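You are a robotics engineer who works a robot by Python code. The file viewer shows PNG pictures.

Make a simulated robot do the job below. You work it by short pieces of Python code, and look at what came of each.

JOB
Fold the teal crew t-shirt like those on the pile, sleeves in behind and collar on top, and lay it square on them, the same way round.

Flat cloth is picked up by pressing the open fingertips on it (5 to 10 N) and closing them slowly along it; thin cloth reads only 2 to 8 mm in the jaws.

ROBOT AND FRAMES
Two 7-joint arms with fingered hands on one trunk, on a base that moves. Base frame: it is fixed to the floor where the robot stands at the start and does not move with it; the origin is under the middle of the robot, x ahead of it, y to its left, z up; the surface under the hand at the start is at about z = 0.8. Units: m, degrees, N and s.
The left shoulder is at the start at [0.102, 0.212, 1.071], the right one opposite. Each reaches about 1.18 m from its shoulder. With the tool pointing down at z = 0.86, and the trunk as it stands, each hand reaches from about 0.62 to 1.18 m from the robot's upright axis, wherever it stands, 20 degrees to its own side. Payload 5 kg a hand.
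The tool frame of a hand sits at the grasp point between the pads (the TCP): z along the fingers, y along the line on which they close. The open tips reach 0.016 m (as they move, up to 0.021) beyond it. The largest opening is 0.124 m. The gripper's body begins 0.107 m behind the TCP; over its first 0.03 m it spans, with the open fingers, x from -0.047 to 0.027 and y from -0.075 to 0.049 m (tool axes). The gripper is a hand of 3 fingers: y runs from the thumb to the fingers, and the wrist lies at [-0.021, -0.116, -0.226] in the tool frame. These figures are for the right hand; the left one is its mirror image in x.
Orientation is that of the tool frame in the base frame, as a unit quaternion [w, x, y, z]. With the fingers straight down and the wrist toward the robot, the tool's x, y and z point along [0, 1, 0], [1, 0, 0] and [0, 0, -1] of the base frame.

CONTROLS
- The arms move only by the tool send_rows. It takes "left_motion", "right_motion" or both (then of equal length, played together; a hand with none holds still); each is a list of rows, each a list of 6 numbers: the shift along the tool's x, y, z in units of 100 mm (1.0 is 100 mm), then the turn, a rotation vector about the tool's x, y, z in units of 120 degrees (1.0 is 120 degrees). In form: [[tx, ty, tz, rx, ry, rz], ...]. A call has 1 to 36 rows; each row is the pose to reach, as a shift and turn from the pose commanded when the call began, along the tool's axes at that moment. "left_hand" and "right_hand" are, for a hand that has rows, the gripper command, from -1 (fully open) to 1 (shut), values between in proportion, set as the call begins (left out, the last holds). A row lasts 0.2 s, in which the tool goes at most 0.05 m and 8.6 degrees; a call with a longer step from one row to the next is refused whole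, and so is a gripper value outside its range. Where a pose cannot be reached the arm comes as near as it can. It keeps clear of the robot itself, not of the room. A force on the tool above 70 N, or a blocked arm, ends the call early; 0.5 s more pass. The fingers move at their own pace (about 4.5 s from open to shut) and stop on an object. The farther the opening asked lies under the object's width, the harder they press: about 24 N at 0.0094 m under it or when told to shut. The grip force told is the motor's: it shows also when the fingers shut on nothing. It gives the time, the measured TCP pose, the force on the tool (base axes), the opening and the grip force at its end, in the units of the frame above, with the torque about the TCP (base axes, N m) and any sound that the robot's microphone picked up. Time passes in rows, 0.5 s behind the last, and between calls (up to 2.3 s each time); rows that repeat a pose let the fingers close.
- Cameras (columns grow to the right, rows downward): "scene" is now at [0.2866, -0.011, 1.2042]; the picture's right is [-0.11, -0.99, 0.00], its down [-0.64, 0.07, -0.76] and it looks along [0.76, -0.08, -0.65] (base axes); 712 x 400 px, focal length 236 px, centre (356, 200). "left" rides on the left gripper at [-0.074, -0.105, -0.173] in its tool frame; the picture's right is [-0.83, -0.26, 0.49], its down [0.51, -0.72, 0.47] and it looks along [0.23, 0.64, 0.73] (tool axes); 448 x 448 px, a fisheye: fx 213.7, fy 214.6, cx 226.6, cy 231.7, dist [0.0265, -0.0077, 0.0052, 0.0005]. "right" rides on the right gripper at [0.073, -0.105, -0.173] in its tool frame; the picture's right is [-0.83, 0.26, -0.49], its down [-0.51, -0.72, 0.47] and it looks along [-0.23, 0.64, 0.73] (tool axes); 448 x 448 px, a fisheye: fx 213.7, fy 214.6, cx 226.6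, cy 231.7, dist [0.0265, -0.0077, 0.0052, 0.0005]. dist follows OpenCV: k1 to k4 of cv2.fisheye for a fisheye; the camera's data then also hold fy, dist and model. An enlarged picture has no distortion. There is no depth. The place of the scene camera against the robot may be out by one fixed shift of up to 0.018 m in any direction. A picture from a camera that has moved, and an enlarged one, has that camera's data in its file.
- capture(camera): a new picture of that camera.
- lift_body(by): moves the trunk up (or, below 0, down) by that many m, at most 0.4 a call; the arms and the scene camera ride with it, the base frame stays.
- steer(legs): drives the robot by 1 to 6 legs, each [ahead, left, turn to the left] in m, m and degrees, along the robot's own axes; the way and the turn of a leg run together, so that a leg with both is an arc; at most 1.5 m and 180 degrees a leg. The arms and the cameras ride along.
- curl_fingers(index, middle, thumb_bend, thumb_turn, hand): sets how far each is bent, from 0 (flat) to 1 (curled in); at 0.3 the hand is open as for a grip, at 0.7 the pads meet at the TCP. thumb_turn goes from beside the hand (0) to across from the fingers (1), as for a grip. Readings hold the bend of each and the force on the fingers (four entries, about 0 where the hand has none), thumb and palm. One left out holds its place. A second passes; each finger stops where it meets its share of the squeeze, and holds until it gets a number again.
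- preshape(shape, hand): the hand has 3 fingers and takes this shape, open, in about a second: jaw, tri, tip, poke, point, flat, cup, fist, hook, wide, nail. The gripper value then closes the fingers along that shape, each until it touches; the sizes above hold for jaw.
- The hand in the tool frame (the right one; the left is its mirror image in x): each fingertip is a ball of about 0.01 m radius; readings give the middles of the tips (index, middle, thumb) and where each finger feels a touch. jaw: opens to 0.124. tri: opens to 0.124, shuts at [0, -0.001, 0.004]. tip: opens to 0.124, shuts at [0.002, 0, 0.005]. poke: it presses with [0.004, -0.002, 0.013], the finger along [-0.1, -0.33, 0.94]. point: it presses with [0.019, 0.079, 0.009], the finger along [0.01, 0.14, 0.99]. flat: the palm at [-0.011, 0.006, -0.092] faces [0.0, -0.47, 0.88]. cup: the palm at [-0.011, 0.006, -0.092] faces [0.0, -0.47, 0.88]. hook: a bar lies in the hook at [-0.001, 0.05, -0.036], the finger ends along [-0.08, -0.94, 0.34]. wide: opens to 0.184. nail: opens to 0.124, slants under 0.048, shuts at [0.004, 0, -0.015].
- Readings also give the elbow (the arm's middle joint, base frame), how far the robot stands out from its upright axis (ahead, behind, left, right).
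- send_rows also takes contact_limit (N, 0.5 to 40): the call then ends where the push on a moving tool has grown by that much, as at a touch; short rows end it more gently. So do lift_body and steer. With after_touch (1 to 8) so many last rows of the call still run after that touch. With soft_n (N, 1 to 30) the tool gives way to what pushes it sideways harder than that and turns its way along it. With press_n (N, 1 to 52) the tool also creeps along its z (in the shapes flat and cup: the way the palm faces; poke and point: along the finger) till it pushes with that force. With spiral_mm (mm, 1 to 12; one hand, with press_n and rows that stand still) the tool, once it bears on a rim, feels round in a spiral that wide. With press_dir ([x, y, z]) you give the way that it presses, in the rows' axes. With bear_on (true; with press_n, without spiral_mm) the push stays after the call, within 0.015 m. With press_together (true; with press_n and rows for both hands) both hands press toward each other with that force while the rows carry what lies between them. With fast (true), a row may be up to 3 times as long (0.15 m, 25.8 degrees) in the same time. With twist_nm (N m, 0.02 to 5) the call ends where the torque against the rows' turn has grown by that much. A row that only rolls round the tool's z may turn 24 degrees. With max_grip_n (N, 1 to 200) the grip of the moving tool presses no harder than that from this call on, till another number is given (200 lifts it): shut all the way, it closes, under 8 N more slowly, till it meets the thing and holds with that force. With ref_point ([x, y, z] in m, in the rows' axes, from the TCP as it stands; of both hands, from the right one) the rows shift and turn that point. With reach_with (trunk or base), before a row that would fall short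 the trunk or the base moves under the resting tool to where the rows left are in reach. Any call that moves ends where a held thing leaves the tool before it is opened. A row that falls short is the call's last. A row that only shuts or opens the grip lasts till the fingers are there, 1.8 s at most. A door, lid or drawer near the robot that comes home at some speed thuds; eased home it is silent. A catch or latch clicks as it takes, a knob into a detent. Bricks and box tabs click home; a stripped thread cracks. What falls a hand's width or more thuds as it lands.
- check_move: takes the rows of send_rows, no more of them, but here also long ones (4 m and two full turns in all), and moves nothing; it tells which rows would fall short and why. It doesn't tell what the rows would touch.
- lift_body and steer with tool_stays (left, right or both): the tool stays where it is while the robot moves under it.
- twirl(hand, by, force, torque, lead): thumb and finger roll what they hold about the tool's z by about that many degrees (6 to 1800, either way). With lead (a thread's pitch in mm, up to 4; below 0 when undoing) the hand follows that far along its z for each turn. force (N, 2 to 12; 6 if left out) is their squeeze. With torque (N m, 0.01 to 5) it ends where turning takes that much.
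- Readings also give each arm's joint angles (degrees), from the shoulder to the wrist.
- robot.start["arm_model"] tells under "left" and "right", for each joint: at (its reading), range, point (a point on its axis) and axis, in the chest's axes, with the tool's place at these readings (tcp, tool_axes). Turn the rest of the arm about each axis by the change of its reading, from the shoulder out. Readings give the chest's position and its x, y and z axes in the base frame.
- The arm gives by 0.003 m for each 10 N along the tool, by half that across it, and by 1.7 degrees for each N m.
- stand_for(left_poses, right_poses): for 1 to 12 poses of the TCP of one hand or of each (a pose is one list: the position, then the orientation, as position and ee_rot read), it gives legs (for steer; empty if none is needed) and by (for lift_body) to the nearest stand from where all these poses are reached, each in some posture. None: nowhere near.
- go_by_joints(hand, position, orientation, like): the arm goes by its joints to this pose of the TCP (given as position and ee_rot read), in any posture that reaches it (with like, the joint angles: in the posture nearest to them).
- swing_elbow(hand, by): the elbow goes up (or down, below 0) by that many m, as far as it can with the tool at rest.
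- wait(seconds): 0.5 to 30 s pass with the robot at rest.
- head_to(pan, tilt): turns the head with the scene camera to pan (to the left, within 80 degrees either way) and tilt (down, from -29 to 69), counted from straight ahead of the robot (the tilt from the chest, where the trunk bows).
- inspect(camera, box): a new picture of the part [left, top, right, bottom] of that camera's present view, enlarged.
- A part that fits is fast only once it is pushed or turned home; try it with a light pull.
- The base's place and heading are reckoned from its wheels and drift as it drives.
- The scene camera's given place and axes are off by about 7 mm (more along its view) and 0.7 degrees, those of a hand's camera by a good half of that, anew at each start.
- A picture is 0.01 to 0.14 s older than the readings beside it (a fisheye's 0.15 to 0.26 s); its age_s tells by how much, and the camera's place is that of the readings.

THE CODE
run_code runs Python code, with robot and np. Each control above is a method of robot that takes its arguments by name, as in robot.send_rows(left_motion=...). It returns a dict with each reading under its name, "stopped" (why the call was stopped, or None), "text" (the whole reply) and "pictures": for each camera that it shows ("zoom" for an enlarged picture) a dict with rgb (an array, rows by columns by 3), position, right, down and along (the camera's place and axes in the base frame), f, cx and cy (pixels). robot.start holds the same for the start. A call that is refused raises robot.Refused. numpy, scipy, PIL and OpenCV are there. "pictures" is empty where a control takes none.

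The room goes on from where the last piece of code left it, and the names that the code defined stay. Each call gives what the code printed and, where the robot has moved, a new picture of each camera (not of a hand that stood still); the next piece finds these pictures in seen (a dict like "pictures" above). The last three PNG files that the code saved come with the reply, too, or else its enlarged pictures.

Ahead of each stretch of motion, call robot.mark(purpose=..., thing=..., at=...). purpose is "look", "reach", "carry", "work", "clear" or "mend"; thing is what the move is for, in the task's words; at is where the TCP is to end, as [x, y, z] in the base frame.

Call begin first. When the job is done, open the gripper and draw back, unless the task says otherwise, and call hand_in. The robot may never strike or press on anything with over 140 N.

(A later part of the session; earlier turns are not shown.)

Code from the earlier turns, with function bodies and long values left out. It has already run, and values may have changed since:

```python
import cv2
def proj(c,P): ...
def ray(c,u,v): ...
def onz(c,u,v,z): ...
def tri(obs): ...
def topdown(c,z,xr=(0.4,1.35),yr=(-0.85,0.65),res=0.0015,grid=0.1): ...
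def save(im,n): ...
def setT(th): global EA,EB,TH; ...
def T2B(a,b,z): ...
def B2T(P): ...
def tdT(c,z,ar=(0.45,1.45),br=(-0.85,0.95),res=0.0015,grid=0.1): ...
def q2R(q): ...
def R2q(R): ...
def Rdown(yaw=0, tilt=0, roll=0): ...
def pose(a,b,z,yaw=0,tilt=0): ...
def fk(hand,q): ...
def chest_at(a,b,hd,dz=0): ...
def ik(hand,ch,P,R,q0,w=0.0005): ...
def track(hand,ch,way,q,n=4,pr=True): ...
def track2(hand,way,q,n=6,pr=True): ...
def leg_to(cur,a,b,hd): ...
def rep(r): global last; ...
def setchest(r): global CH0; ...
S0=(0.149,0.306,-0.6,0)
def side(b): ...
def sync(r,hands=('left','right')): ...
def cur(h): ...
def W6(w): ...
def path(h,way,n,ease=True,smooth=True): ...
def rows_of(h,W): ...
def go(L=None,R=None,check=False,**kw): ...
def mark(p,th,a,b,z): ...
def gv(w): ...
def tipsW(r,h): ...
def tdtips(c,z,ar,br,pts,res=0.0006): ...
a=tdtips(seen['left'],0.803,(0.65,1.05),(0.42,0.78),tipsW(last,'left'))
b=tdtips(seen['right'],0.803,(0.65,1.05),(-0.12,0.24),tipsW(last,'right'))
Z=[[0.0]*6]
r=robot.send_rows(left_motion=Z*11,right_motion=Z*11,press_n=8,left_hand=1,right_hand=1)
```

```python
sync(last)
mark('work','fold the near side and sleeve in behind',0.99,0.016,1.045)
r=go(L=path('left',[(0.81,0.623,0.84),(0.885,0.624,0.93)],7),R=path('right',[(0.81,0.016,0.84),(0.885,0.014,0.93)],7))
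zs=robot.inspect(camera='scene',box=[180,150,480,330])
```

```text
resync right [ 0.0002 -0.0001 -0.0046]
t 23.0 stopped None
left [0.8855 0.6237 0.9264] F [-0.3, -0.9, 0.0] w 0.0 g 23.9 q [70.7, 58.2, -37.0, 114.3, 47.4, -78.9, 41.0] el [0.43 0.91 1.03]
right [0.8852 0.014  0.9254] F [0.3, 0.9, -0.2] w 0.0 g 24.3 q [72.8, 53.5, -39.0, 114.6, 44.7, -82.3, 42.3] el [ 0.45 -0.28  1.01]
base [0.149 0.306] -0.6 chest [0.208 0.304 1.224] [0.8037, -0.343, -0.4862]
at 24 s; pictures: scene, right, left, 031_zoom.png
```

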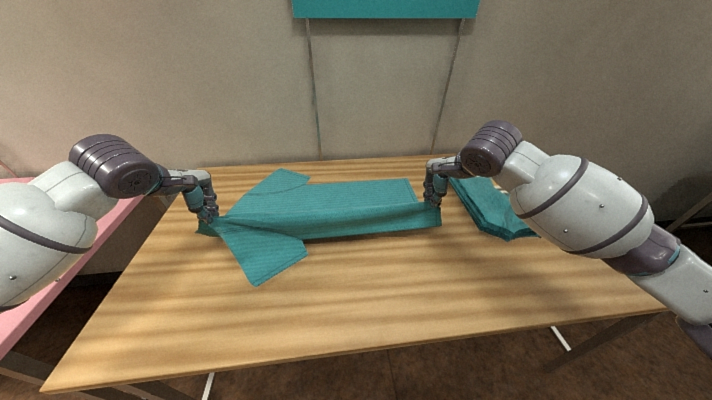

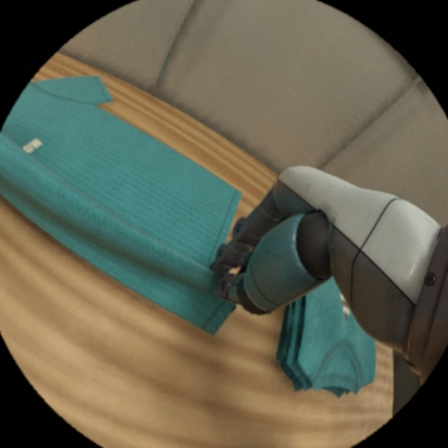

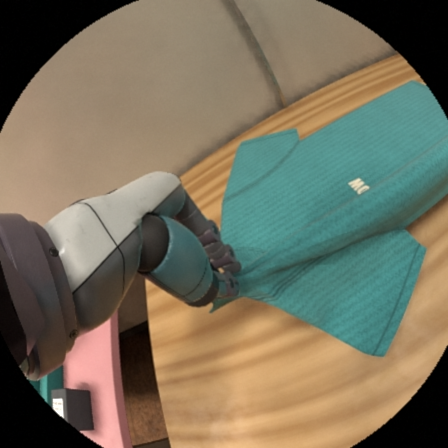

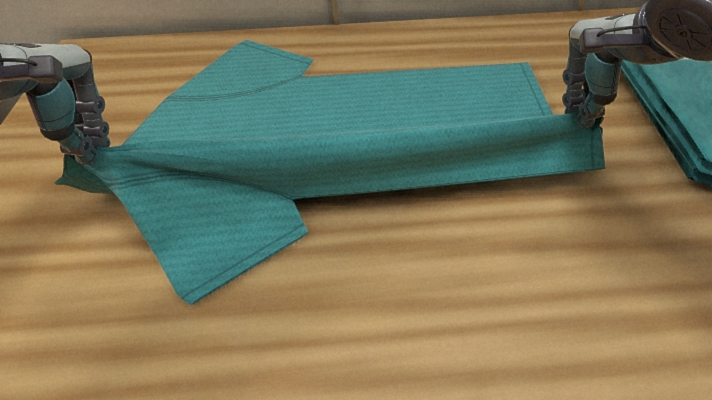

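```python
r=go(L=path('left',[(0.975,0.624,1.05)],7),R=path('right',[(0.975,0.014,1.05)],7))
zs=robot.inspect(camera='scene',box=[180,110,480,290])
```

```text
resync left [-0.0001  0.0009 -0.0041]
t 25.5 stopped None
left [0.9746 0.6248 1.0459] F [-0.1, -0.8, -0.4] w 0.0 g 23.6 q [87.5, 49.1, -37.7, 100.1, 51.0, -88.1, 32.2] el [0.53 0.86 1.07]
right [0.9751 0.0142 1.0495] F [0.6, 0.8, -0.7] w 0.0 g 23.9 q [89.2, 44.7, -39.3, 100.1, 48.9, -90.3, 34.0] el [ 0.54 -0.23  1.06]
base [0.149 0.306] -0.6 chest [0.208 0.304 1.224] [0.804, -0.3432, -0.4856]
at 26 s; pictures: scene, right, left, 034_zoom.png
```

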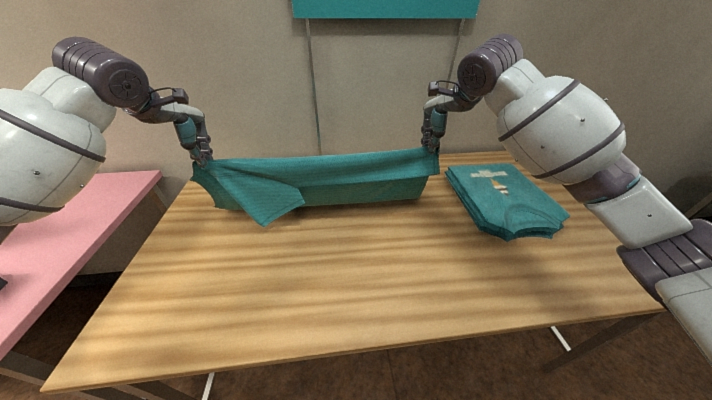

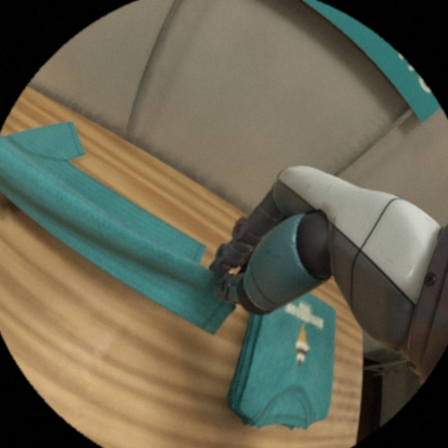

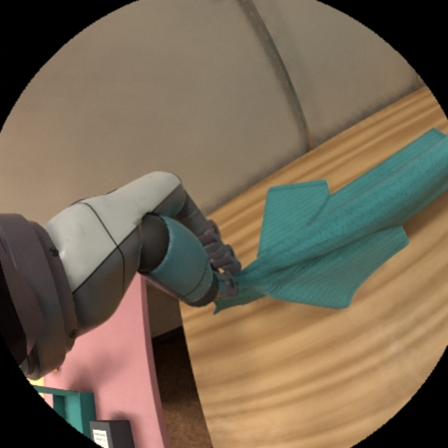

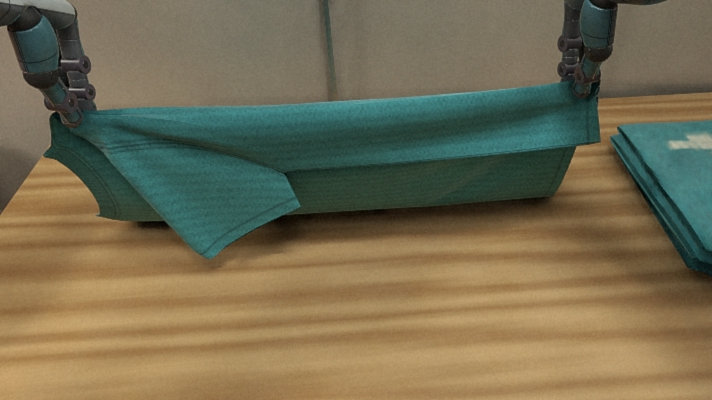

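```python
zs=zs['pictures']['zoom']
cl=seen['left']; cr=seen['right']
for n,obs in dict(tip=[(zs,208,260),(cl,349,307)],cuff=[(zs,300,206),(cl,408,243)],pit=[(zs,285,172),(cl,402,226)],hemc=[(zs,599,142),(cr,215,333)],neck=[(zs,44,155),(cl,214,313)]).items():
    P,e=tri(obs); print(n,np.round(B2T(P),3),e)
print('far hem',B2T(onz(cr,206,247,0.803)),'far tip',B2T(onz(cl,270,186,0.803)),'far pit',B2T(onz(cl,329,196,0.803)))
print('body foot',B2T(onz(zs,550,200,0.803)),B2T(onz(zs,140,225,0.803)))
zl=robot.inspect(camera='left',box=[200,130,448,378])
```

```text
tip [0.923 0.515 0.827] [array([-0.2,  0.1]), array([ 0.1, -0.1])]
cuff [0.947 0.384 0.889] [array([-1.5,  1.7]), array([ 0.5, -1.9])]
pit [0.961 0.398 0.937] [array([-1.7,  2.1]), array([ 0.6, -2.6])]
hemc [ 0.935 -0.019  0.973] [array([ 2.6, -0.5]), array([-2.1, -1.4])]
neck [0.966 0.677 0.987] [array([-0.5,  0. ]), array([ 0.3, -0.2])]
far hem [ 1.16186302 -0.00893269  0.803     ] far tip [1.29539912 0.51974384 0.803     ] far pit [1.16325105 0.41501501 0.803     ]
body foot [ 1.0198106  -0.00598559  0.803     ] [1.03547273 0.64250126 0.803     ]
at 27 s; pictures: 036_zoom.png
```

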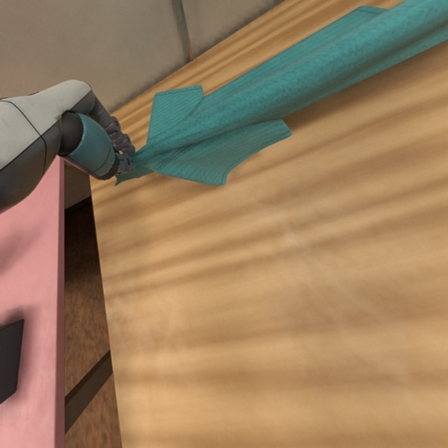

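```python
mark('work','fold the near side and sleeve in behind',0.70,0.014,0.825)
wl=[(0.966,1.03),(0.93,1.016),(0.85,1.0)]
r=go(L=path('left',[(a,0.624,z) for a,z in wl],8),R=path('right',[(a,0.014,z) for a,z in wl],8))
zs=robot.inspect(camera='scene',box=[160,130,480,310])['pictures']['zoom']
zl=robot.inspect(camera='left',box=[250,160,448,358])['pictures']['zoom']
```

```text
t 28.7 stopped None
left [0.8494 0.6236 0.9998] F [-0.3, -0.7, -0.1] w 0.0 g 23.9 q [74.8, 61.1, -34.0, 120.1, 53.2, -86.3, 43.2] el [0.43 0.92 1.06]
right [0.8492 0.0138 0.9999] F [0.5, 1.0, -0.5] w 0.0 g 24.0 q [76.7, 56.0, -35.7, 120.6, 50.3, -89.6, 44.1] el [ 0.45 -0.3   1.04]
base [0.149 0.306] -0.6 chest [0.208 0.304 1.223] [0.8035, -0.3429, -0.4866]
at 29 s; pictures: scene, right, left, 038_zoom.png, 039_zoom.png
```

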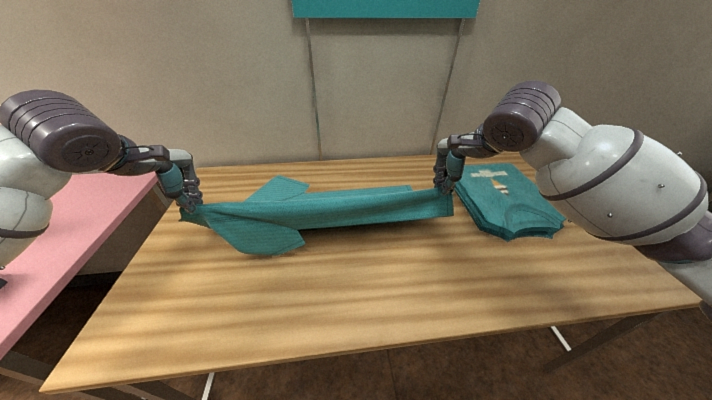

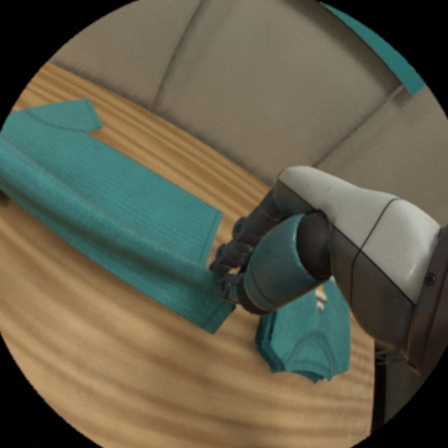

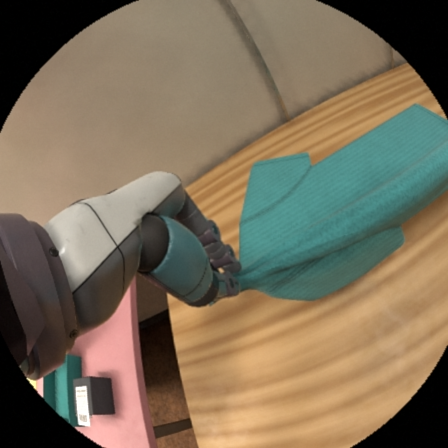

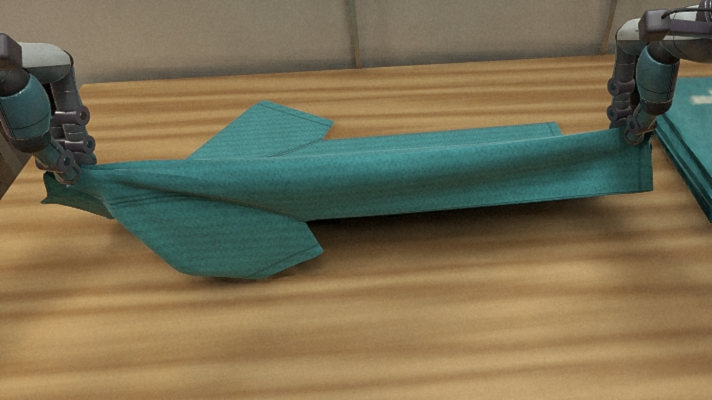

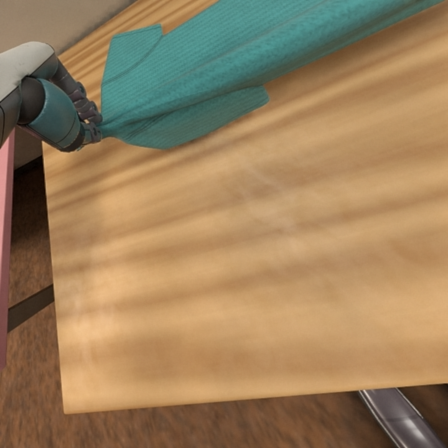

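```python
print('sleeve bend',B2T(onz(zs,255,279,0.803)),B2T(onz(zs,190,273,0.81)))
cl=seen['left']; cr=seen['right']
for n,obs in dict(cuff=[(zs,323,252),(cl,403,244)],hemc=[(zs,652,190),(cr,215,333)]).items():
    P,e=tri(obs); print(n,np.round(B2T(P),3),e)
print('far hem',B2T(onz(cr,222,211,0.803)))
wl=[(0.75,0.89,20),(0.70,0.855,25),(0.65,0.826,25)]
_=go(L=path('left',[(a,0.624,z,0,t) for a,z,t in wl],12),R=path('right',[(a,0.014,z,0,t) for a,z,t in wl],12),check=True)
for S in (S0,(0.03,0.306,-0.6,0)):
  _=track2('left',[(0.85,0.624,1.0,0,0)+S]+[(a,0.624,z,0,t)+S for a,z,t in wl],last['left_joint angles'])
```

```text
sleeve bend [0.82954736 0.47293845 0.803     ] [0.84315117 0.55420258 0.81      ]
cuff [0.831 0.386 0.835] [array([-2.4,  3.6]), array([ 0.4, -3.3])]
hemc [ 0.81  -0.018  0.925] [array([ 3.3, -0.2]), array([-2.3, -1.7])]
far hem [1.12005479e+00 2.46903758e-04 8.03000000e-01]
left hand would fall short: row 11, 12 (row 11: joint 4 at its end (1 is at the shoulder); short by 0.017 m and 0.0 degrees; the last pose is in reach with the trunk moved by 0.05 m; with reach_with the robot looks for a place from which the rows are in reach)
right hand would fall short: row 10, 11, 12 (row 10: joint 4 at its end (1 is at the shoulder); short by 0.022 m and 0.0 degrees; the last pose is in reach with the trunk moved by 0.05 m; with reach_with the robot looks for a place from which the rows are in reach)
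left fingertips at the last pose, as now bent (base frame): [[0.839, 0.315, 0.823], [0.851, 0.338, 0.824], [0.827, 0.331, 0.816]]
right fingertips at the last pose, as now bent (base frame): [[0.615, -0.227, 0.823], [0.604, -0.253, 0.824], [0.597, -0.232, 0.818]]
left [0.85, 0.62, 1.0, 0.0, 0.0, 0.15, 0.31, -0.6, 0.0] [ 75  61 -34 120  53 -86  43] err 0.000 0.0 elbow [0.43 0.92 1.06]
left [0.75, 0.62, 0.89, 0.0, 20.0, 0.15, 0.31, -0.6, 0.0] [ 41  80 -33 139  14 -57  75] err 0.000 0.0 elbow [0.28 0.98 1.12]
left [0.7, 0.62, 0.86, 0.0, 25.0, 0.15, 0.31, -0.6, 0.0] [ 30  86 -36 143  -9 -56  92] err 0.000 0.0 elbow [0.26 0.99 1.16]
left [0.65, 0.62, 0.83, 0.0, 25.0, 0.15, 0.31, -0.6, 0.0] [ 48  90 -66 143 -24 -54 105] err 0.011 2.1 elbow [0.26 0.99 1.19]
left [0.85, 0.62, 1.0, 0.0, 0.0, 0.03, 0.31, -0.6, 0.0] [ 84  50 -39 102  50 -85  34] err 0.000 0.0 elbow [0.39 0.87 1.05]
left [0.75, 0.62, 0.89, 0.0, 20.0, 0.03, 0.31, -0.6, 0.0] [ 53  64 -34 124  22 -59  56] err 0.000 0.0 elbow [0.23 0.94 1.02]
left [0.7, 0.62, 0.86, 0.0, 25.0, 0.03, 0.31, -0.6, 0.0] [ 40  68 -31 129   7 -54  67] err 0.000 0.0 elbow [0.18 0.95 1.03]
left [0.65, 0.62, 0.83, 0.0, 25.0, 0.03, 0.31, -0.6, 0.0] [ 30  72 -29 133  -2 -53  75] err 0.000 0.0 elbow [0.15 0.96 1.05]
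at 29 s; pictures: scene
```

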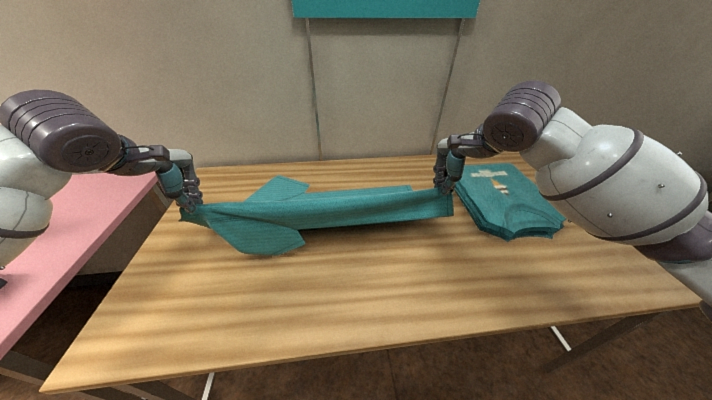

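```python
mark('work','fold the near side and sleeve in behind',0.65,0.014,0.826)
r=robot.steer(legs=[[-0.12,0,0]],tool_stays='both'); rep(r); sync(r)
wl=[(0.80,0.945,14),(0.755,0.895,28),(0.715,0.872,28)]
r=go(L=path('left',[(a,0.624,z,0,t) for a,z,t in wl],10),R=path('right',[(a,0.014,z,0,t) for a,z,t in wl],10))
zs=robot.inspect(camera='scene',box=[160,160,490,345])['pictures']['zoom']
```

```text
t 32.5 stopped None
left [0.8541 0.6223 0.9997] F [0.0, -0.6, -0.3] w 0.0 g 24.3 q [83.4, 49.6, -38.4, 101.2, 49.0, -85.1, 33.8] el [0.4  0.86 1.05]
right [0.8535 0.0135 0.9996] F [0.4, 0.5, -0.7] w 0.0 g 24.0 q [84.2, 45.5, -39.1, 101.4, 46.6, -86.7, 34.6] el [ 0.41 -0.24  1.04]
base [0.034 0.305] -0.8 chest [0.091 0.306 1.225] [0.8036, -0.3444, -0.4854]
t 35.4 stopped None
left [0.7152 0.6236 0.8726] F [1.6, -0.7, -0.6] w 0.0 g 24.0 q [40.0, 67.0, -29.2, 129.2, 5.4, -53.1, 66.9] el [0.19 0.95 1.02]
right [0.715  0.0144 0.8723] F [0.8, 0.6, -0.4] w 0.0 g 23.9 q [43.8, 61.5, -32.2, 129.6, 4.6, -56.8, 63.4] el [ 0.19 -0.32  0.99]
base [0.034 0.305] -0.8 chest [0.091 0.306 1.224] [0.8036, -0.3444, -0.4854]
at 36 s; pictures: scene, right, left, 045_zoom.png
```

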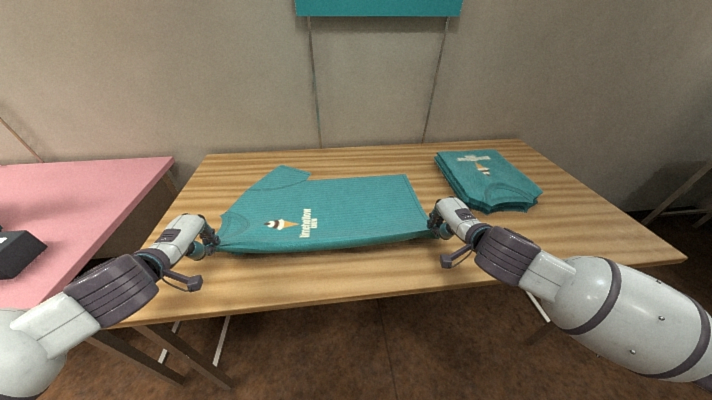

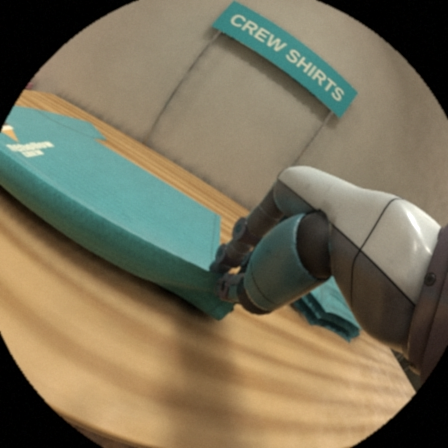

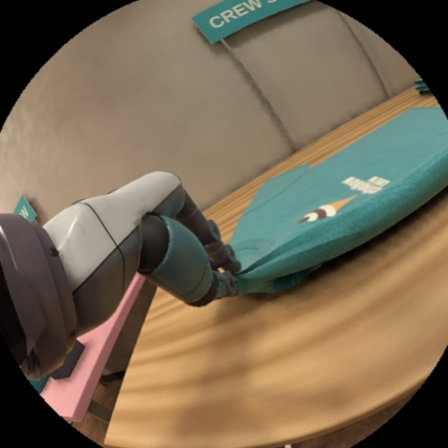

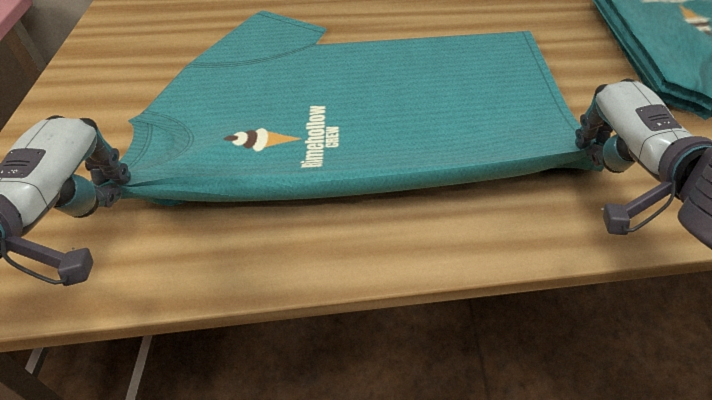

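```python
zr=robot.inspect(camera='right',box=[130,220,270,360])['pictures']['zoom']
zl=robot.inspect(camera='left',box=[215,200,375,360])['pictures']['zoom']
zs2=robot.inspect(camera='scene',box=[370,205,460,255])['pictures']['zoom']
```

```text
at 36 s; pictures: 047_zoom.png, 048_zoom.png, 049_zoom.png
```

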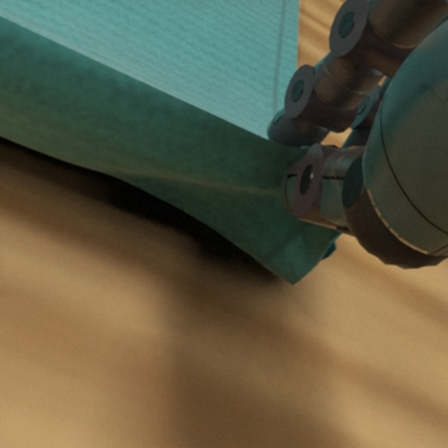

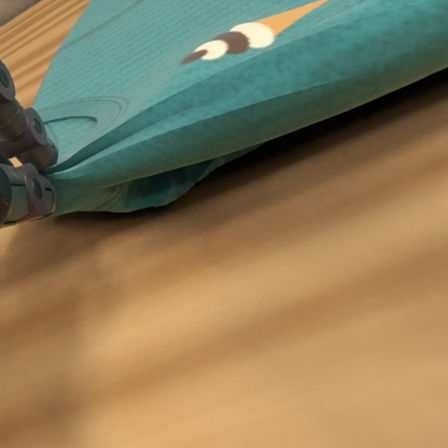

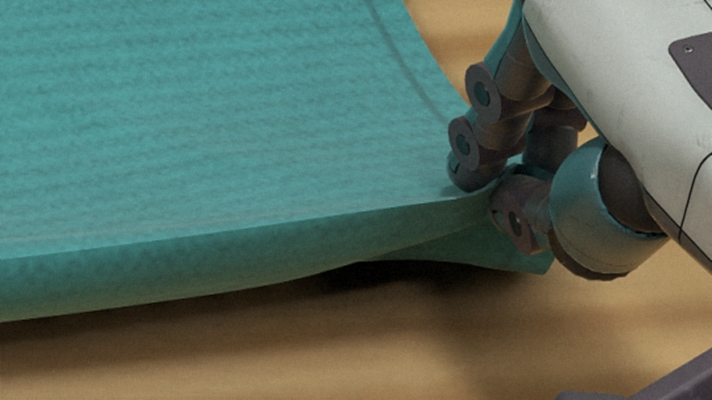

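```python
P,e=tri([(zr,294,284),(zs2,545,274)]); print(np.round(B2T(P),3),e)
print(B2T(onz(zr,294,284,0.803)),B2T(onz(zs2,545,274,0.803)))
print('sleeve',B2T(onz(zl,150,208,0.803)),B2T(onz(zl,250,152,0.803)))
print('far hem',B2T(onz(zs,529,32,0.803)),'far pit',B2T(onz(zs,318,43,0.803)))
```

```text
[ 0.704 -0.006  0.818] [array([-4. , -1.5]), array([ 4.7, -0.5])]
[ 0.72030699 -0.01723059  0.803     ] [ 0.71601395 -0.01258717  0.803     ]
sleeve [0.73101544 0.58570593 0.803     ] [0.73532597 0.52591264 0.803     ]
far hem [ 1.06648005 -0.00636246  0.803     ] far pit [1.07743322 0.39596916 0.803     ]
at 36 s; pictures: none, as the robot has not moved
```

```python
wl=[(0.69,0.858,28),(0.662,0.84,25),(0.642,0.828,20)]
r=go(L=path('left',[(a,0.624,z,0,t) for a,z,t in wl],7),R=path('right',[(a,0.014,z,0,t) for a,z,t in wl],7))
zs=robot.inspect(camera='scene',box=[160,160,490,345])['pictures']['zoom']
zr=robot.inspect(camera='right',box=[130,220,270,360])['pictures']['zoom']
zl=robot.inspect(camera='left',box=[190,200,350,360])['pictures']['zoom']
```

```text
t 37.7 stopped None
left [0.6416 0.6239 0.8284] F [1.2, -0.7, 0.1] w 0.0 g 23.5 q [31.6, 72.2, -28.1, 134.2, 7.2, -55.1, 70.5] el [0.16 0.97 1.05]
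right [0.6416 0.0148 0.828 ] F [0.7, 0.4, 0.1] w 0.0 g 23.9 q [36.3, 66.0, -31.5, 134.6, 7.1, -59.4, 65.7] el [ 0.16 -0.34  1.01]
base [0.034 0.305] -0.8 chest [0.091 0.306 1.224] [0.8037, -0.3444, -0.4853]
at 38 s; pictures: scene, right, left, 051_zoom.png, 052_zoom.png, 053_zoom.png
```

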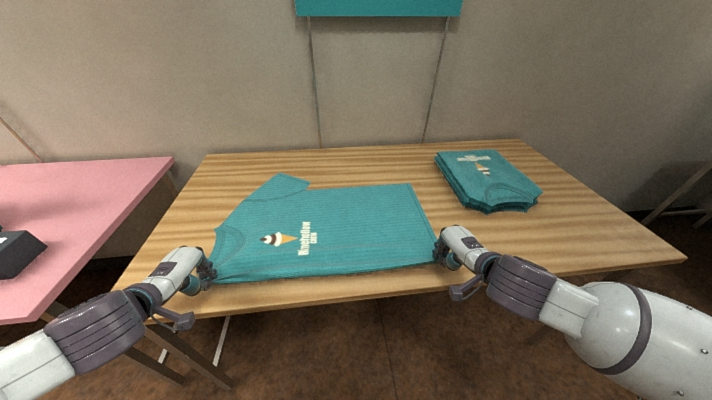

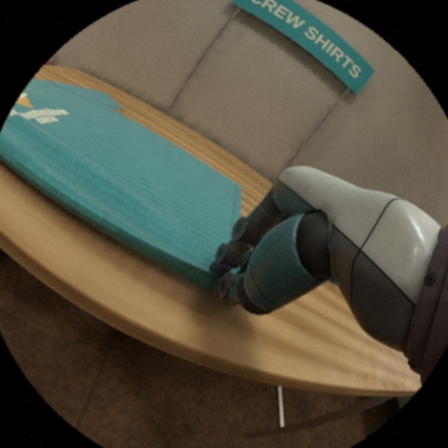

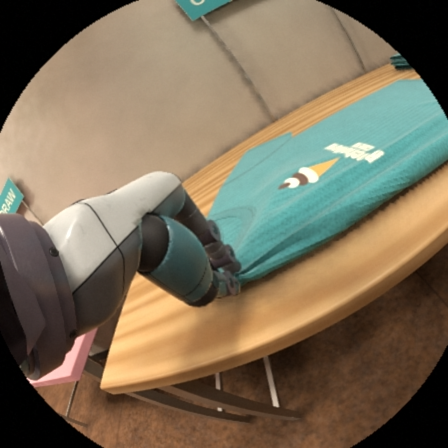

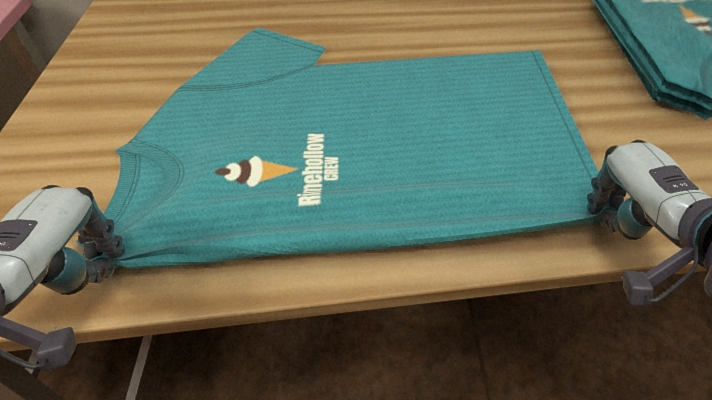

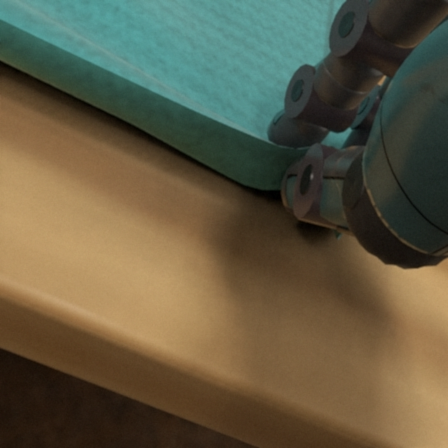

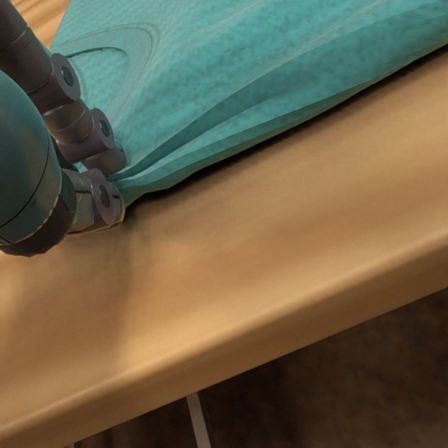

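```python
print('far hem',B2T(onz(zs,540,51,0.803)),'far pit',B2T(onz(zs,317,65,0.803)),'neckF',B2T(onz(zs,116,151,0.803)))
mark('clear','teal crew t-shirt, near fold',0.625,0.014,0.875)
r=robot.send_rows(left_motion=Z*6,right_motion=Z*6,left_hand=gv(0.032),right_hand=gv(0.032)); rep(r)
r=go(L=path('left',[(0.628,0.624,0.872,0,18)],4),R=path('right',[(0.628,0.014,0.872,0,18)],4))
mark('reach','teal crew t-shirt, far side at shoulder and hem',0.895,0.016,0.87)
wl=[(0.72,0.905,10),(0.895,0.875,0)]
r=go(L=path('left',[(a,0.622,z,0,t) for a,z,t in wl],10),R=path('right',[(a,0.016,z,0,t) for a,z,t in wl],10),left_hand=gv(0.05),right_hand=gv(0.05))
zs=robot.inspect(camera='scene',box=[160,160,490,345])['pictures']['zoom']
save(tdT(zs,0.805,ar=(0.52,1.22),br=(-0.1,0.8),res=0.001,grid=0.05),'a.png')
a=tdtips(seen['left'],0.803,(0.58,1.08),(0.42,0.78),tipsW(last,'left'))
b=tdtips(seen['right'],0.803,(0.58,1.08),(-0.12,0.24),tipsW(last,'right'))
save(np.hstack([a,b[:a.shape[0]]]),'b.png'); save(zs['rgb'],'c.png')
```

```text
far hem [ 1.00399241 -0.00950015  0.803     ] far pit [1.00983142 0.39506393 0.803     ] neckF [0.83716634 0.67949247 0.803     ]
t 39.6 stopped None
left [0.6416 0.624  0.8285] F [1.4, 0.0, 0.0] w 0.0322 g 0.1 q [31.6, 72.2, -28.1, 134.2, 7.2, -55.1, 70.5] el [0.16 0.97 1.05]
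right [0.6416 0.0147 0.828 ] F [0.3, -0.1, -0.1] w 0.0319 g 0.1 q [36.4, 66.0, -31.5, 134.6, 7.1, -59.4, 65.7] el [ 0.16 -0.34  1.01]
base [0.034 0.305] -0.8 chest [0.091 0.306 1.224] [0.8037, -0.3444, -0.4853]
t 40.9 stopped None
left [0.6282 0.6246 0.8722] F [1.3, 0.2, -0.2] w 0.0322 g 0.1 q [34.5, 77.4, -27.0, 138.2, 14.8, -57.9, 71.0] el [0.16 0.98 1.1 ]
right [0.6283 0.0139 0.8716] F [0.0, 0.1, -0.3] w 0.0317 g 0.1 q [40.1, 69.7, -30.6, 138.7, 14.7, -63.8, 65.2] el [ 0.17 -0.35  1.04]
base [0.034 0.305] -0.8 chest [0.091 0.306 1.225] [0.8037, -0.3444, -0.4851]
t 43.3 stopped None
left [0.8946 0.6222 0.8751] F [0.3, 0.2, 0.1] w 0.0497 g 0.0 q [76.2, 44.9, -39.3, 92.3, 42.4, -74.2, 30.2] el [0.39 0.84 0.99]
right [0.8949 0.0164 0.8759] F [0.1, -0.4, 0.1] w 0.0481 g 0.1 q [77.3, 41.1, -40.5, 92.4, 39.9, -75.6, 31.5] el [ 0.4  -0.21  0.98]
base [0.034 0.305] -0.8 chest [0.091 0.306 1.224] [0.8034, -0.3443, -0.4858]
at 43 s; pictures: scene, right, left, a.png, b.png, c.png
```

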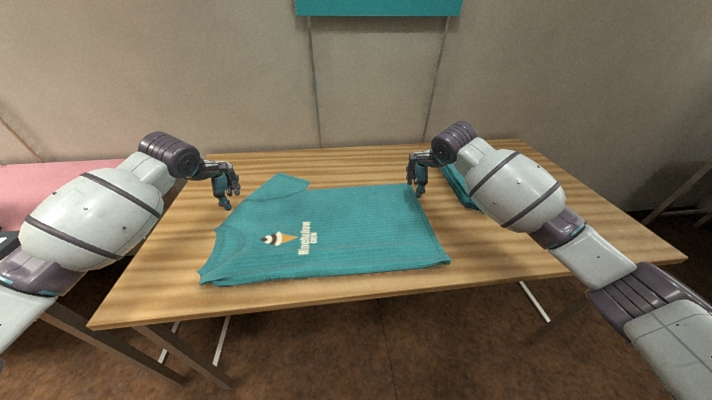

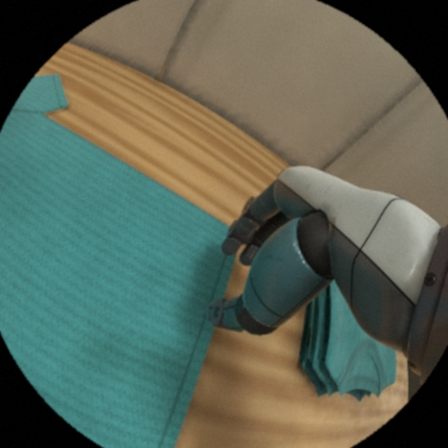

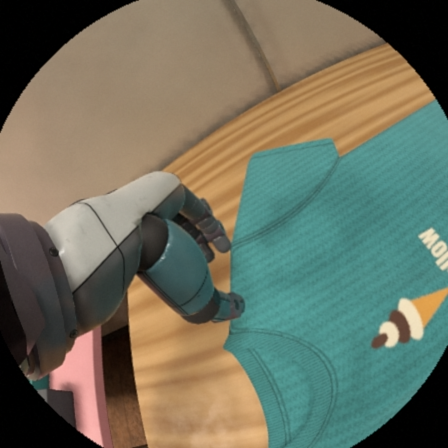

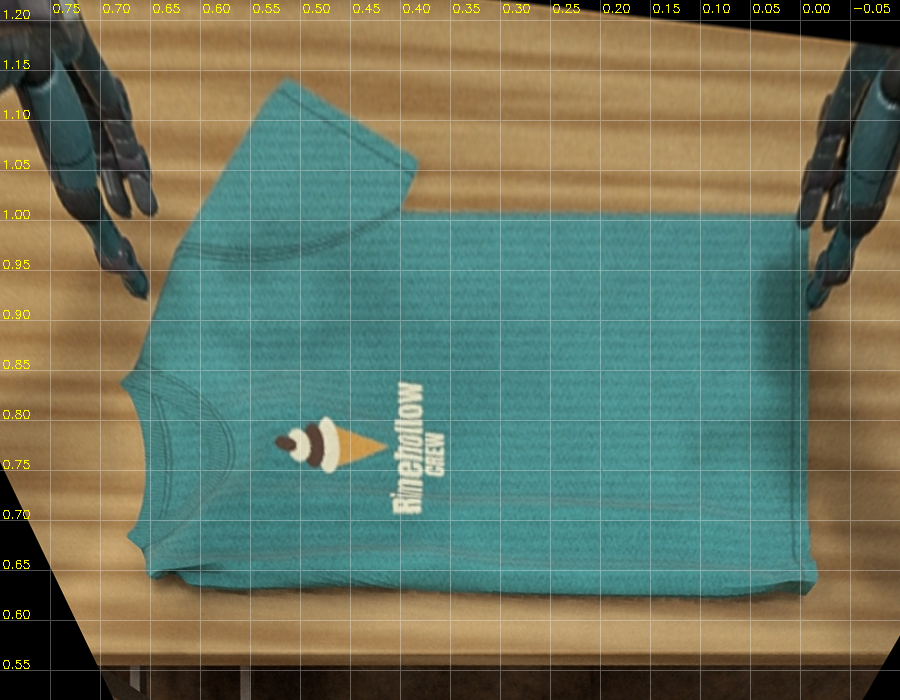

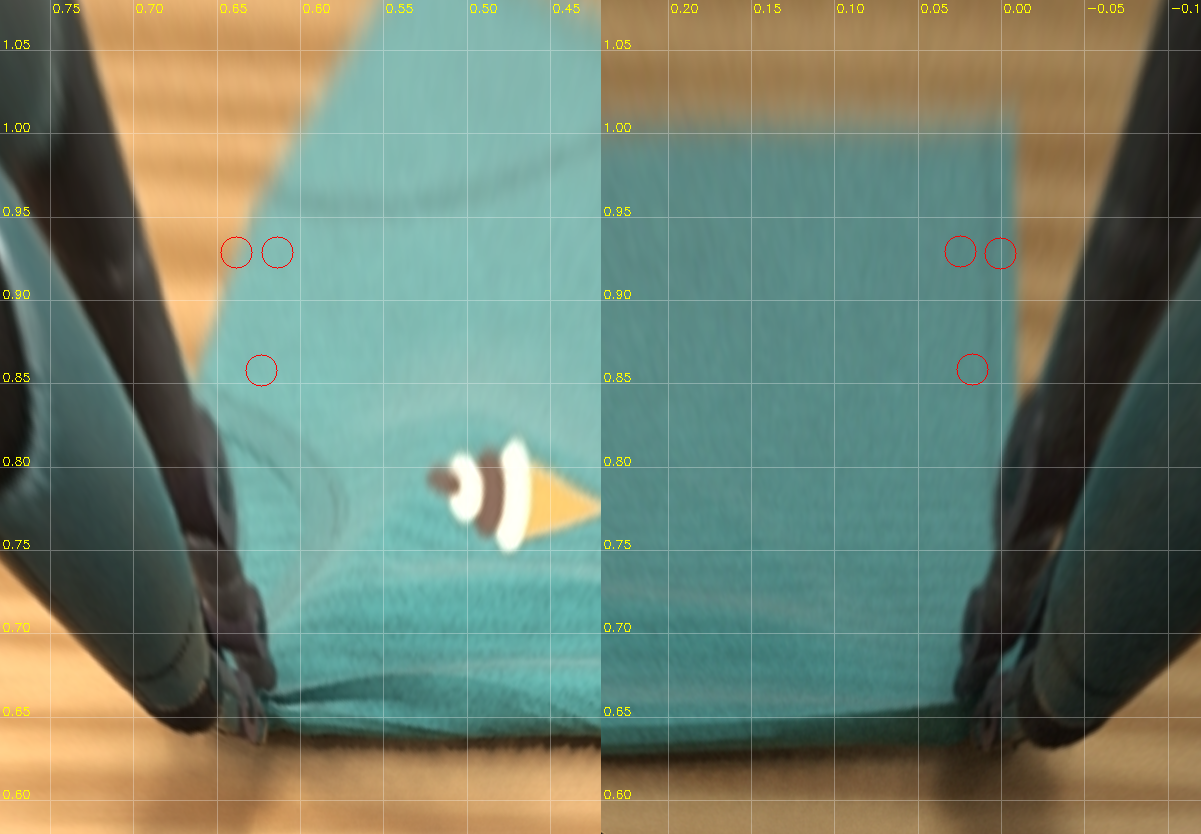

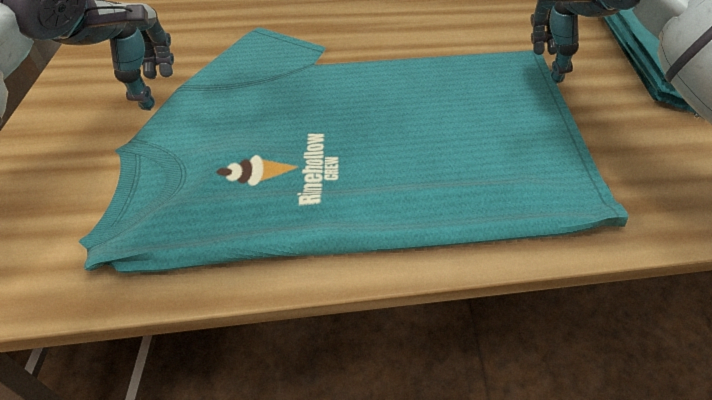

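```python
a=tdtips(seen['left'],0.803,(0.68,1.08),(0.42,0.78),tipsW(last,'left'))
b=tdtips(seen['right'],0.803,(0.68,1.08),(-0.12,0.24),tipsW(last,'right'))
save(np.hstack([a,b[:a.shape[0]]]),'b.png')
wl=[(0.88,0.82,0),(0.76,0.93,-5),(0.58,1.04,-15),(0.68,1.0,-20),(0.81,0.875,-28),(0.885,0.828,-20)]
_=go(L=path('left',[(a,0.618,z,0,t) for a,z,t in wl],36,ease=False),R=path('right',[(a,0.018,z,0,t) for a,z,t in wl],36,ease=False),check=True)
S1=(0.034,0.305,-0.8,0)
_=track2('left',[(a,0.618,z,0,t)+S1 for a,z,t in wl],last['left_joint angles'])
_=track2('right',[(a,0.018,z,0,t)+S1 for a,z,t in wl],last['right_joint angles'])
```

```text
every row is in reach
left fingertips at the last pose, as now bent (base frame): [[1.08, 0.213, 0.812], [1.088, 0.235, 0.813], [1.022, 0.246, 0.838]]
right fingertips at the last pose, as now bent (base frame): [[0.856, -0.326, 0.812], [0.846, -0.348, 0.812], [0.792, -0.308, 0.838]]
left [0.88, 0.62, 0.82, 0.0, 0.0, 0.03, 0.3, -0.8, 0.0] [ 71  46 -40  94  40 -70  32] err 0.000 0.0 elbow [0.37 0.84 0.97]
left [0.76, 0.62, 0.93, 0.0, -5.0, 0.03, 0.3, -0.8, 0.0] [ 71  56 -35 113  50 -86  39] err 0.000 0.0 elbow [0.33 0.9  1.02]
left [0.58, 0.62, 1.04, 0.0, -15.0, 0.03, 0.3, -0.8, 0.0] [  73   69  -26  133   73 -102   50] err 0.000 0.0 elbow [0.27 0.95 1.1 ]
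left [0.68, 0.62, 1.0, 0.0, -20.0, 0.03, 0.3, -0.8, 0.0] [  79   57  -34  116   67 -104   42] err 0.000 0.0 elbow [0.35 0.9  1.06]
left [0.81, 0.62, 0.88, 0.0, -28.0, 0.03, 0.3, -0.8, 0.0] [ 83  44 -43  87  58 -99  29] err 0.000 0.0 elbow [0.43 0.82 1.02]
left [0.88, 0.62, 0.83, 0.0, -20.0, 0.03, 0.3, -0.8, 0.0] [ 83  40 -45  78  52 -86  24] err 0.000 0.0 elbow [0.44 0.79 1.01]
right [0.88, 0.02, 0.82, 0.0, 0.0, 0.03, 0.3, -0.8, 0.0] [ 73  41 -41  93  37 -72  33] err 0.000 0.0 elbow [ 0.38 -0.21  0.96]
right [0.76, 0.02, 0.93, 0.0, -5.0, 0.03, 0.3, -0.8, 0.0] [ 73  50 -37 113  47 -89  40] err 0.000 0.0 elbow [ 0.35 -0.27  1.  ]
right [0.58, 0.02, 1.04, 0.0, -15.0, 0.03, 0.3, -0.8, 0.0] [  76   60  -28  133   70 -108   52] err 0.000 0.0 elbow [ 0.31 -0.32  1.06]
right [0.68, 0.02, 1.0, 0.0, -20.0, 0.03, 0.3, -0.8, 0.0] [  81   51  -35  116   64 -108   44] err 0.000 0.0 elbow [ 0.37 -0.27  1.04]
right [0.81, 0.02, 0.88, 0.0, -28.0, 0.03, 0.3, -0.8, 0.0] [  84   39  -44   87   56 -100   30] err 0.000 0.0 elbow [ 0.43 -0.2   1.01]
right [0.88, 0.02, 0.83, 0.0, -20.0, 0.03, 0.3, -0.8, 0.0] [ 84  35 -46  77  50 -87  26] err 0.000 0.0 elbow [ 0.45 -0.17  1.  ]
at 43 s; pictures: scene, b.png
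```

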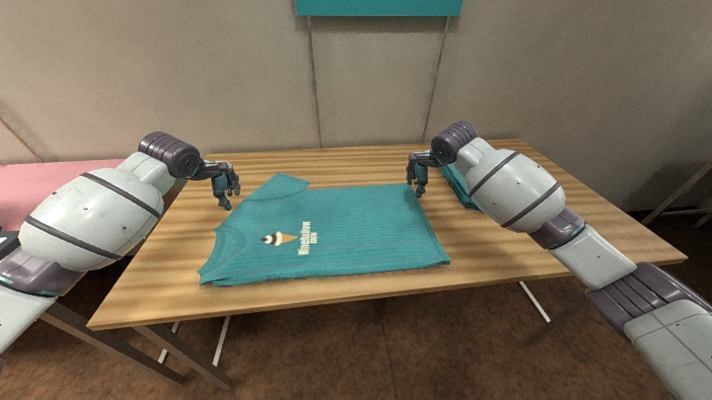

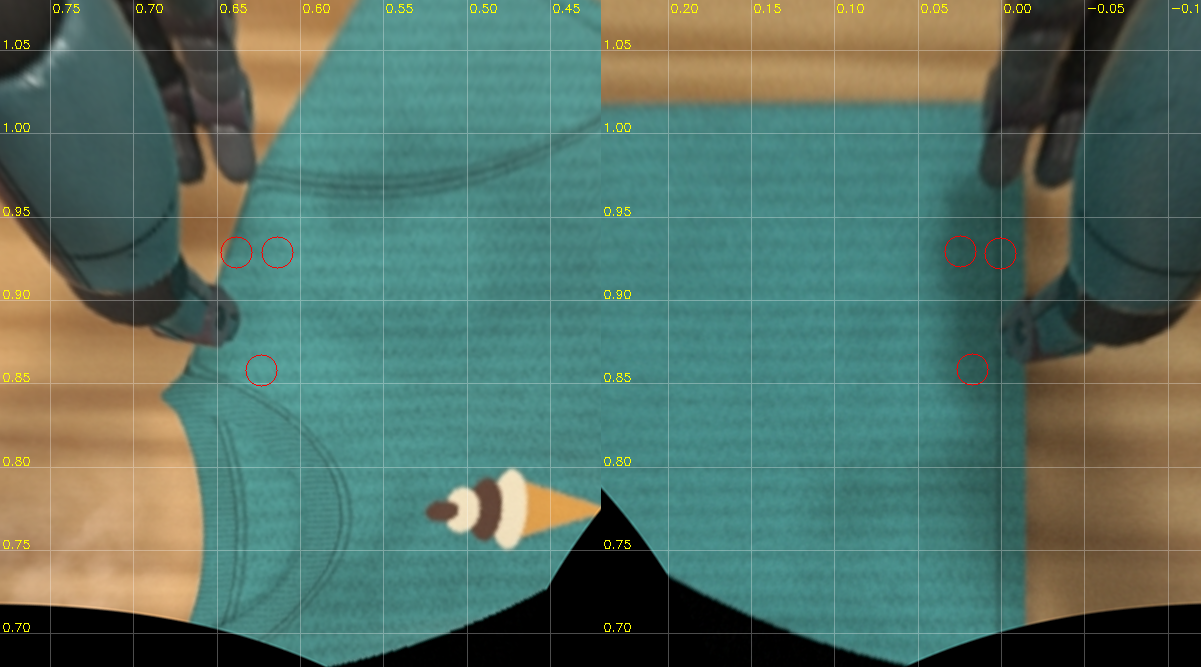

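```python
mark('reach','teal crew t-shirt, far side at shoulder and hem',0.91,0.016,0.817)
r=go(L=path('left',[(0.907,0.618,0.823)],4),R=path('right',[(0.910,0.016,0.824)],4))
r=robot.send_rows(left_motion=Z*7,right_motion=Z*7,press_n=8); rep(r)
mark('work','pinch the t-shirt at the far fold line',0.888,0.016,0.817)
rows=[[0,-0.22*min(1,(k+1)/9),0,0,0,0] for k in range(12)]
r=robot.send_rows(left_motion=rows,right_motion=rows,press_n=8,left_hand=1,right_hand=1); rep(r); print(r['left_fingertips'],r['right_fingertips'])
zs=robot.inspect(camera='scene',box=[160,140,490,325])['pictures']['zoom']
```

```text
t 44.7 stopped None
left [0.9065 0.6177 0.8234] F [0.0, -0.2, 0.5] w 0.0497 g 0.0 q [73.8, 42.7, -40.3, 88.3, 39.6, -69.4, 29.6] el [0.39 0.82 0.97]
right [0.9098 0.016  0.8244] F [0.0, -0.1, 0.3] w 0.0481 g 0.0 q [75.5, 39.3, -42.0, 87.5, 38.0, -70.4, 30.5] el [ 0.4  -0.19  0.97]
base [0.034 0.305] -0.8 chest [0.091 0.306 1.225] [0.8042, -0.3446, -0.4842]
t 46.6 stopped None
left [0.9061 0.6179 0.8146] F [1.0, 0.1, 8.1] w 0.0475 g 0.0 q [73.2, 42.4, -40.3, 87.7, 39.3, -68.5, 29.5] el [0.39 0.82 0.97]
right [0.9095 0.0165 0.818 ] F [-0.7, -0.6, 8.5] w 0.0499 g 0.1 q [75.1, 39.0, -42.1, 87.0, 37.7, -69.8, 30.4] el [ 0.4  -0.19  0.97]
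base [0.034 0.305] -0.8 chest [0.089 0.306 1.225] [0.8049, -0.3449, -0.4829]
t 49.5 stopped None
left [0.8845 0.6171 0.8139] F [-0.8, -1.2, 7.6] w 0.0 g 23.8 q [71.0, 44.2, -39.6, 91.7, 39.0, -69.1, 31.3] el [0.38 0.83 0.97]
right [0.8869 0.0169 0.8181] F [0.6, 1.6, 6.6] w 0.0 g 24.2 q [73.0, 40.9, -41.4, 91.3, 37.5, -70.7, 32.2] el [ 0.38 -0.2   0.96]
base [0.034 0.305] -0.8 chest [0.089 0.306 1.225] [0.8048, -0.3449, -0.4831]
[[-0.0106, 0.0011, 0.0042], [0.015, -0.0002, 0.0028], [0.0016, -0.0061, 0.0026]] [[0.0122, 0.004, 0.0048], [-0.0152, 0.0054, 0.0044], [-0.0011, -0.0109, 0.004]]
at 50 s; pictures: scene, right, left, 065_zoom.png
```

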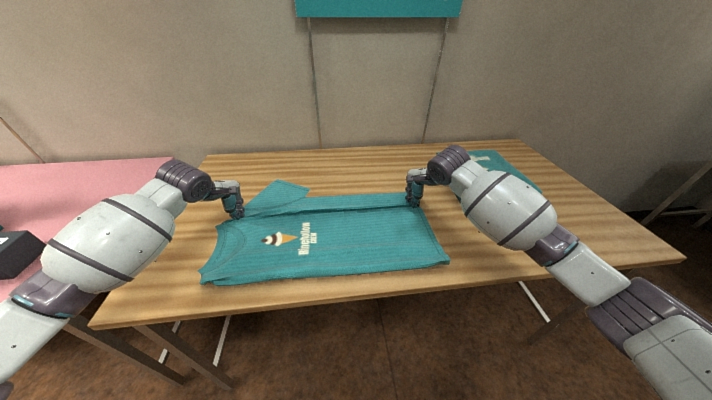

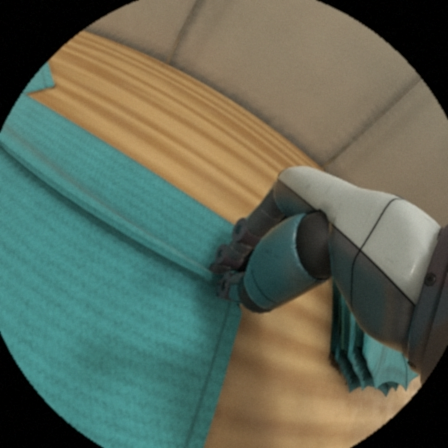

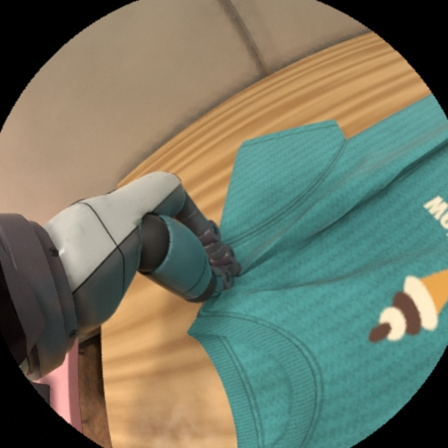

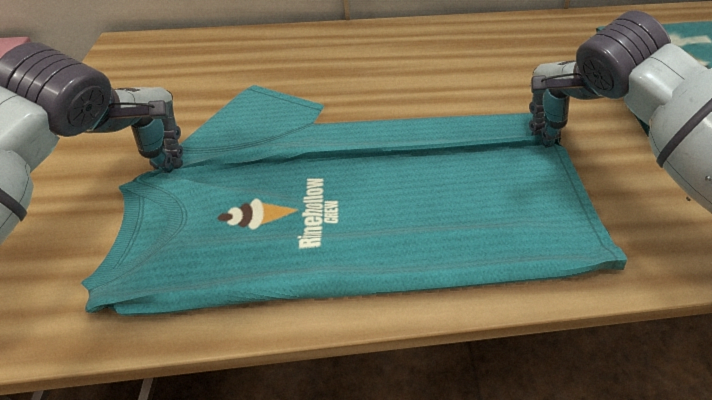

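```python
sync(last)
mark('work','fold the far side and sleeve in behind',0.595,0.015,1.048)
wl=[(0.873,0.838,0),(0.79,0.928,-3),(0.69,1.01,-8),(0.595,1.048,-14)]
r=go(L=path('left',[(a,0.618,z,0,t) for a,z,t in wl],18),R=path('right',[(a,0.015,z,0,t) for a,z,t in wl],18))
zs=robot.inspect(camera='scene',box=[100,130,540,378])['pictures']['zoom']
```

```text
resync left [ 0.0006 -0.0028 -0.0033]
resync right [ 0.0012  0.0001 -0.0041]
t 54.1 stopped None
left [0.5966 0.6157 1.0447] F [-0.7, -0.6, 0.3] w 0.0 g 10.7 q [76.9, 66.6, -29.4, 130.6, 71.8, -102.3, 50.3] el [0.29 0.95 1.1 ]
right [0.596  0.0156 1.0439] F [0.5, -0.1, -0.5] w 0.0 g 24.0 q [82.2, 63.6, -35.5, 130.7, 71.0, -102.8, 52.5] el [ 0.3  -0.33  1.1 ]
base [0.034 0.305] -0.8 chest [0.091 0.306 1.225] [0.8038, -0.3445, -0.4851]
at 55 s; pictures: scene, right, left, 068_zoom.png
```

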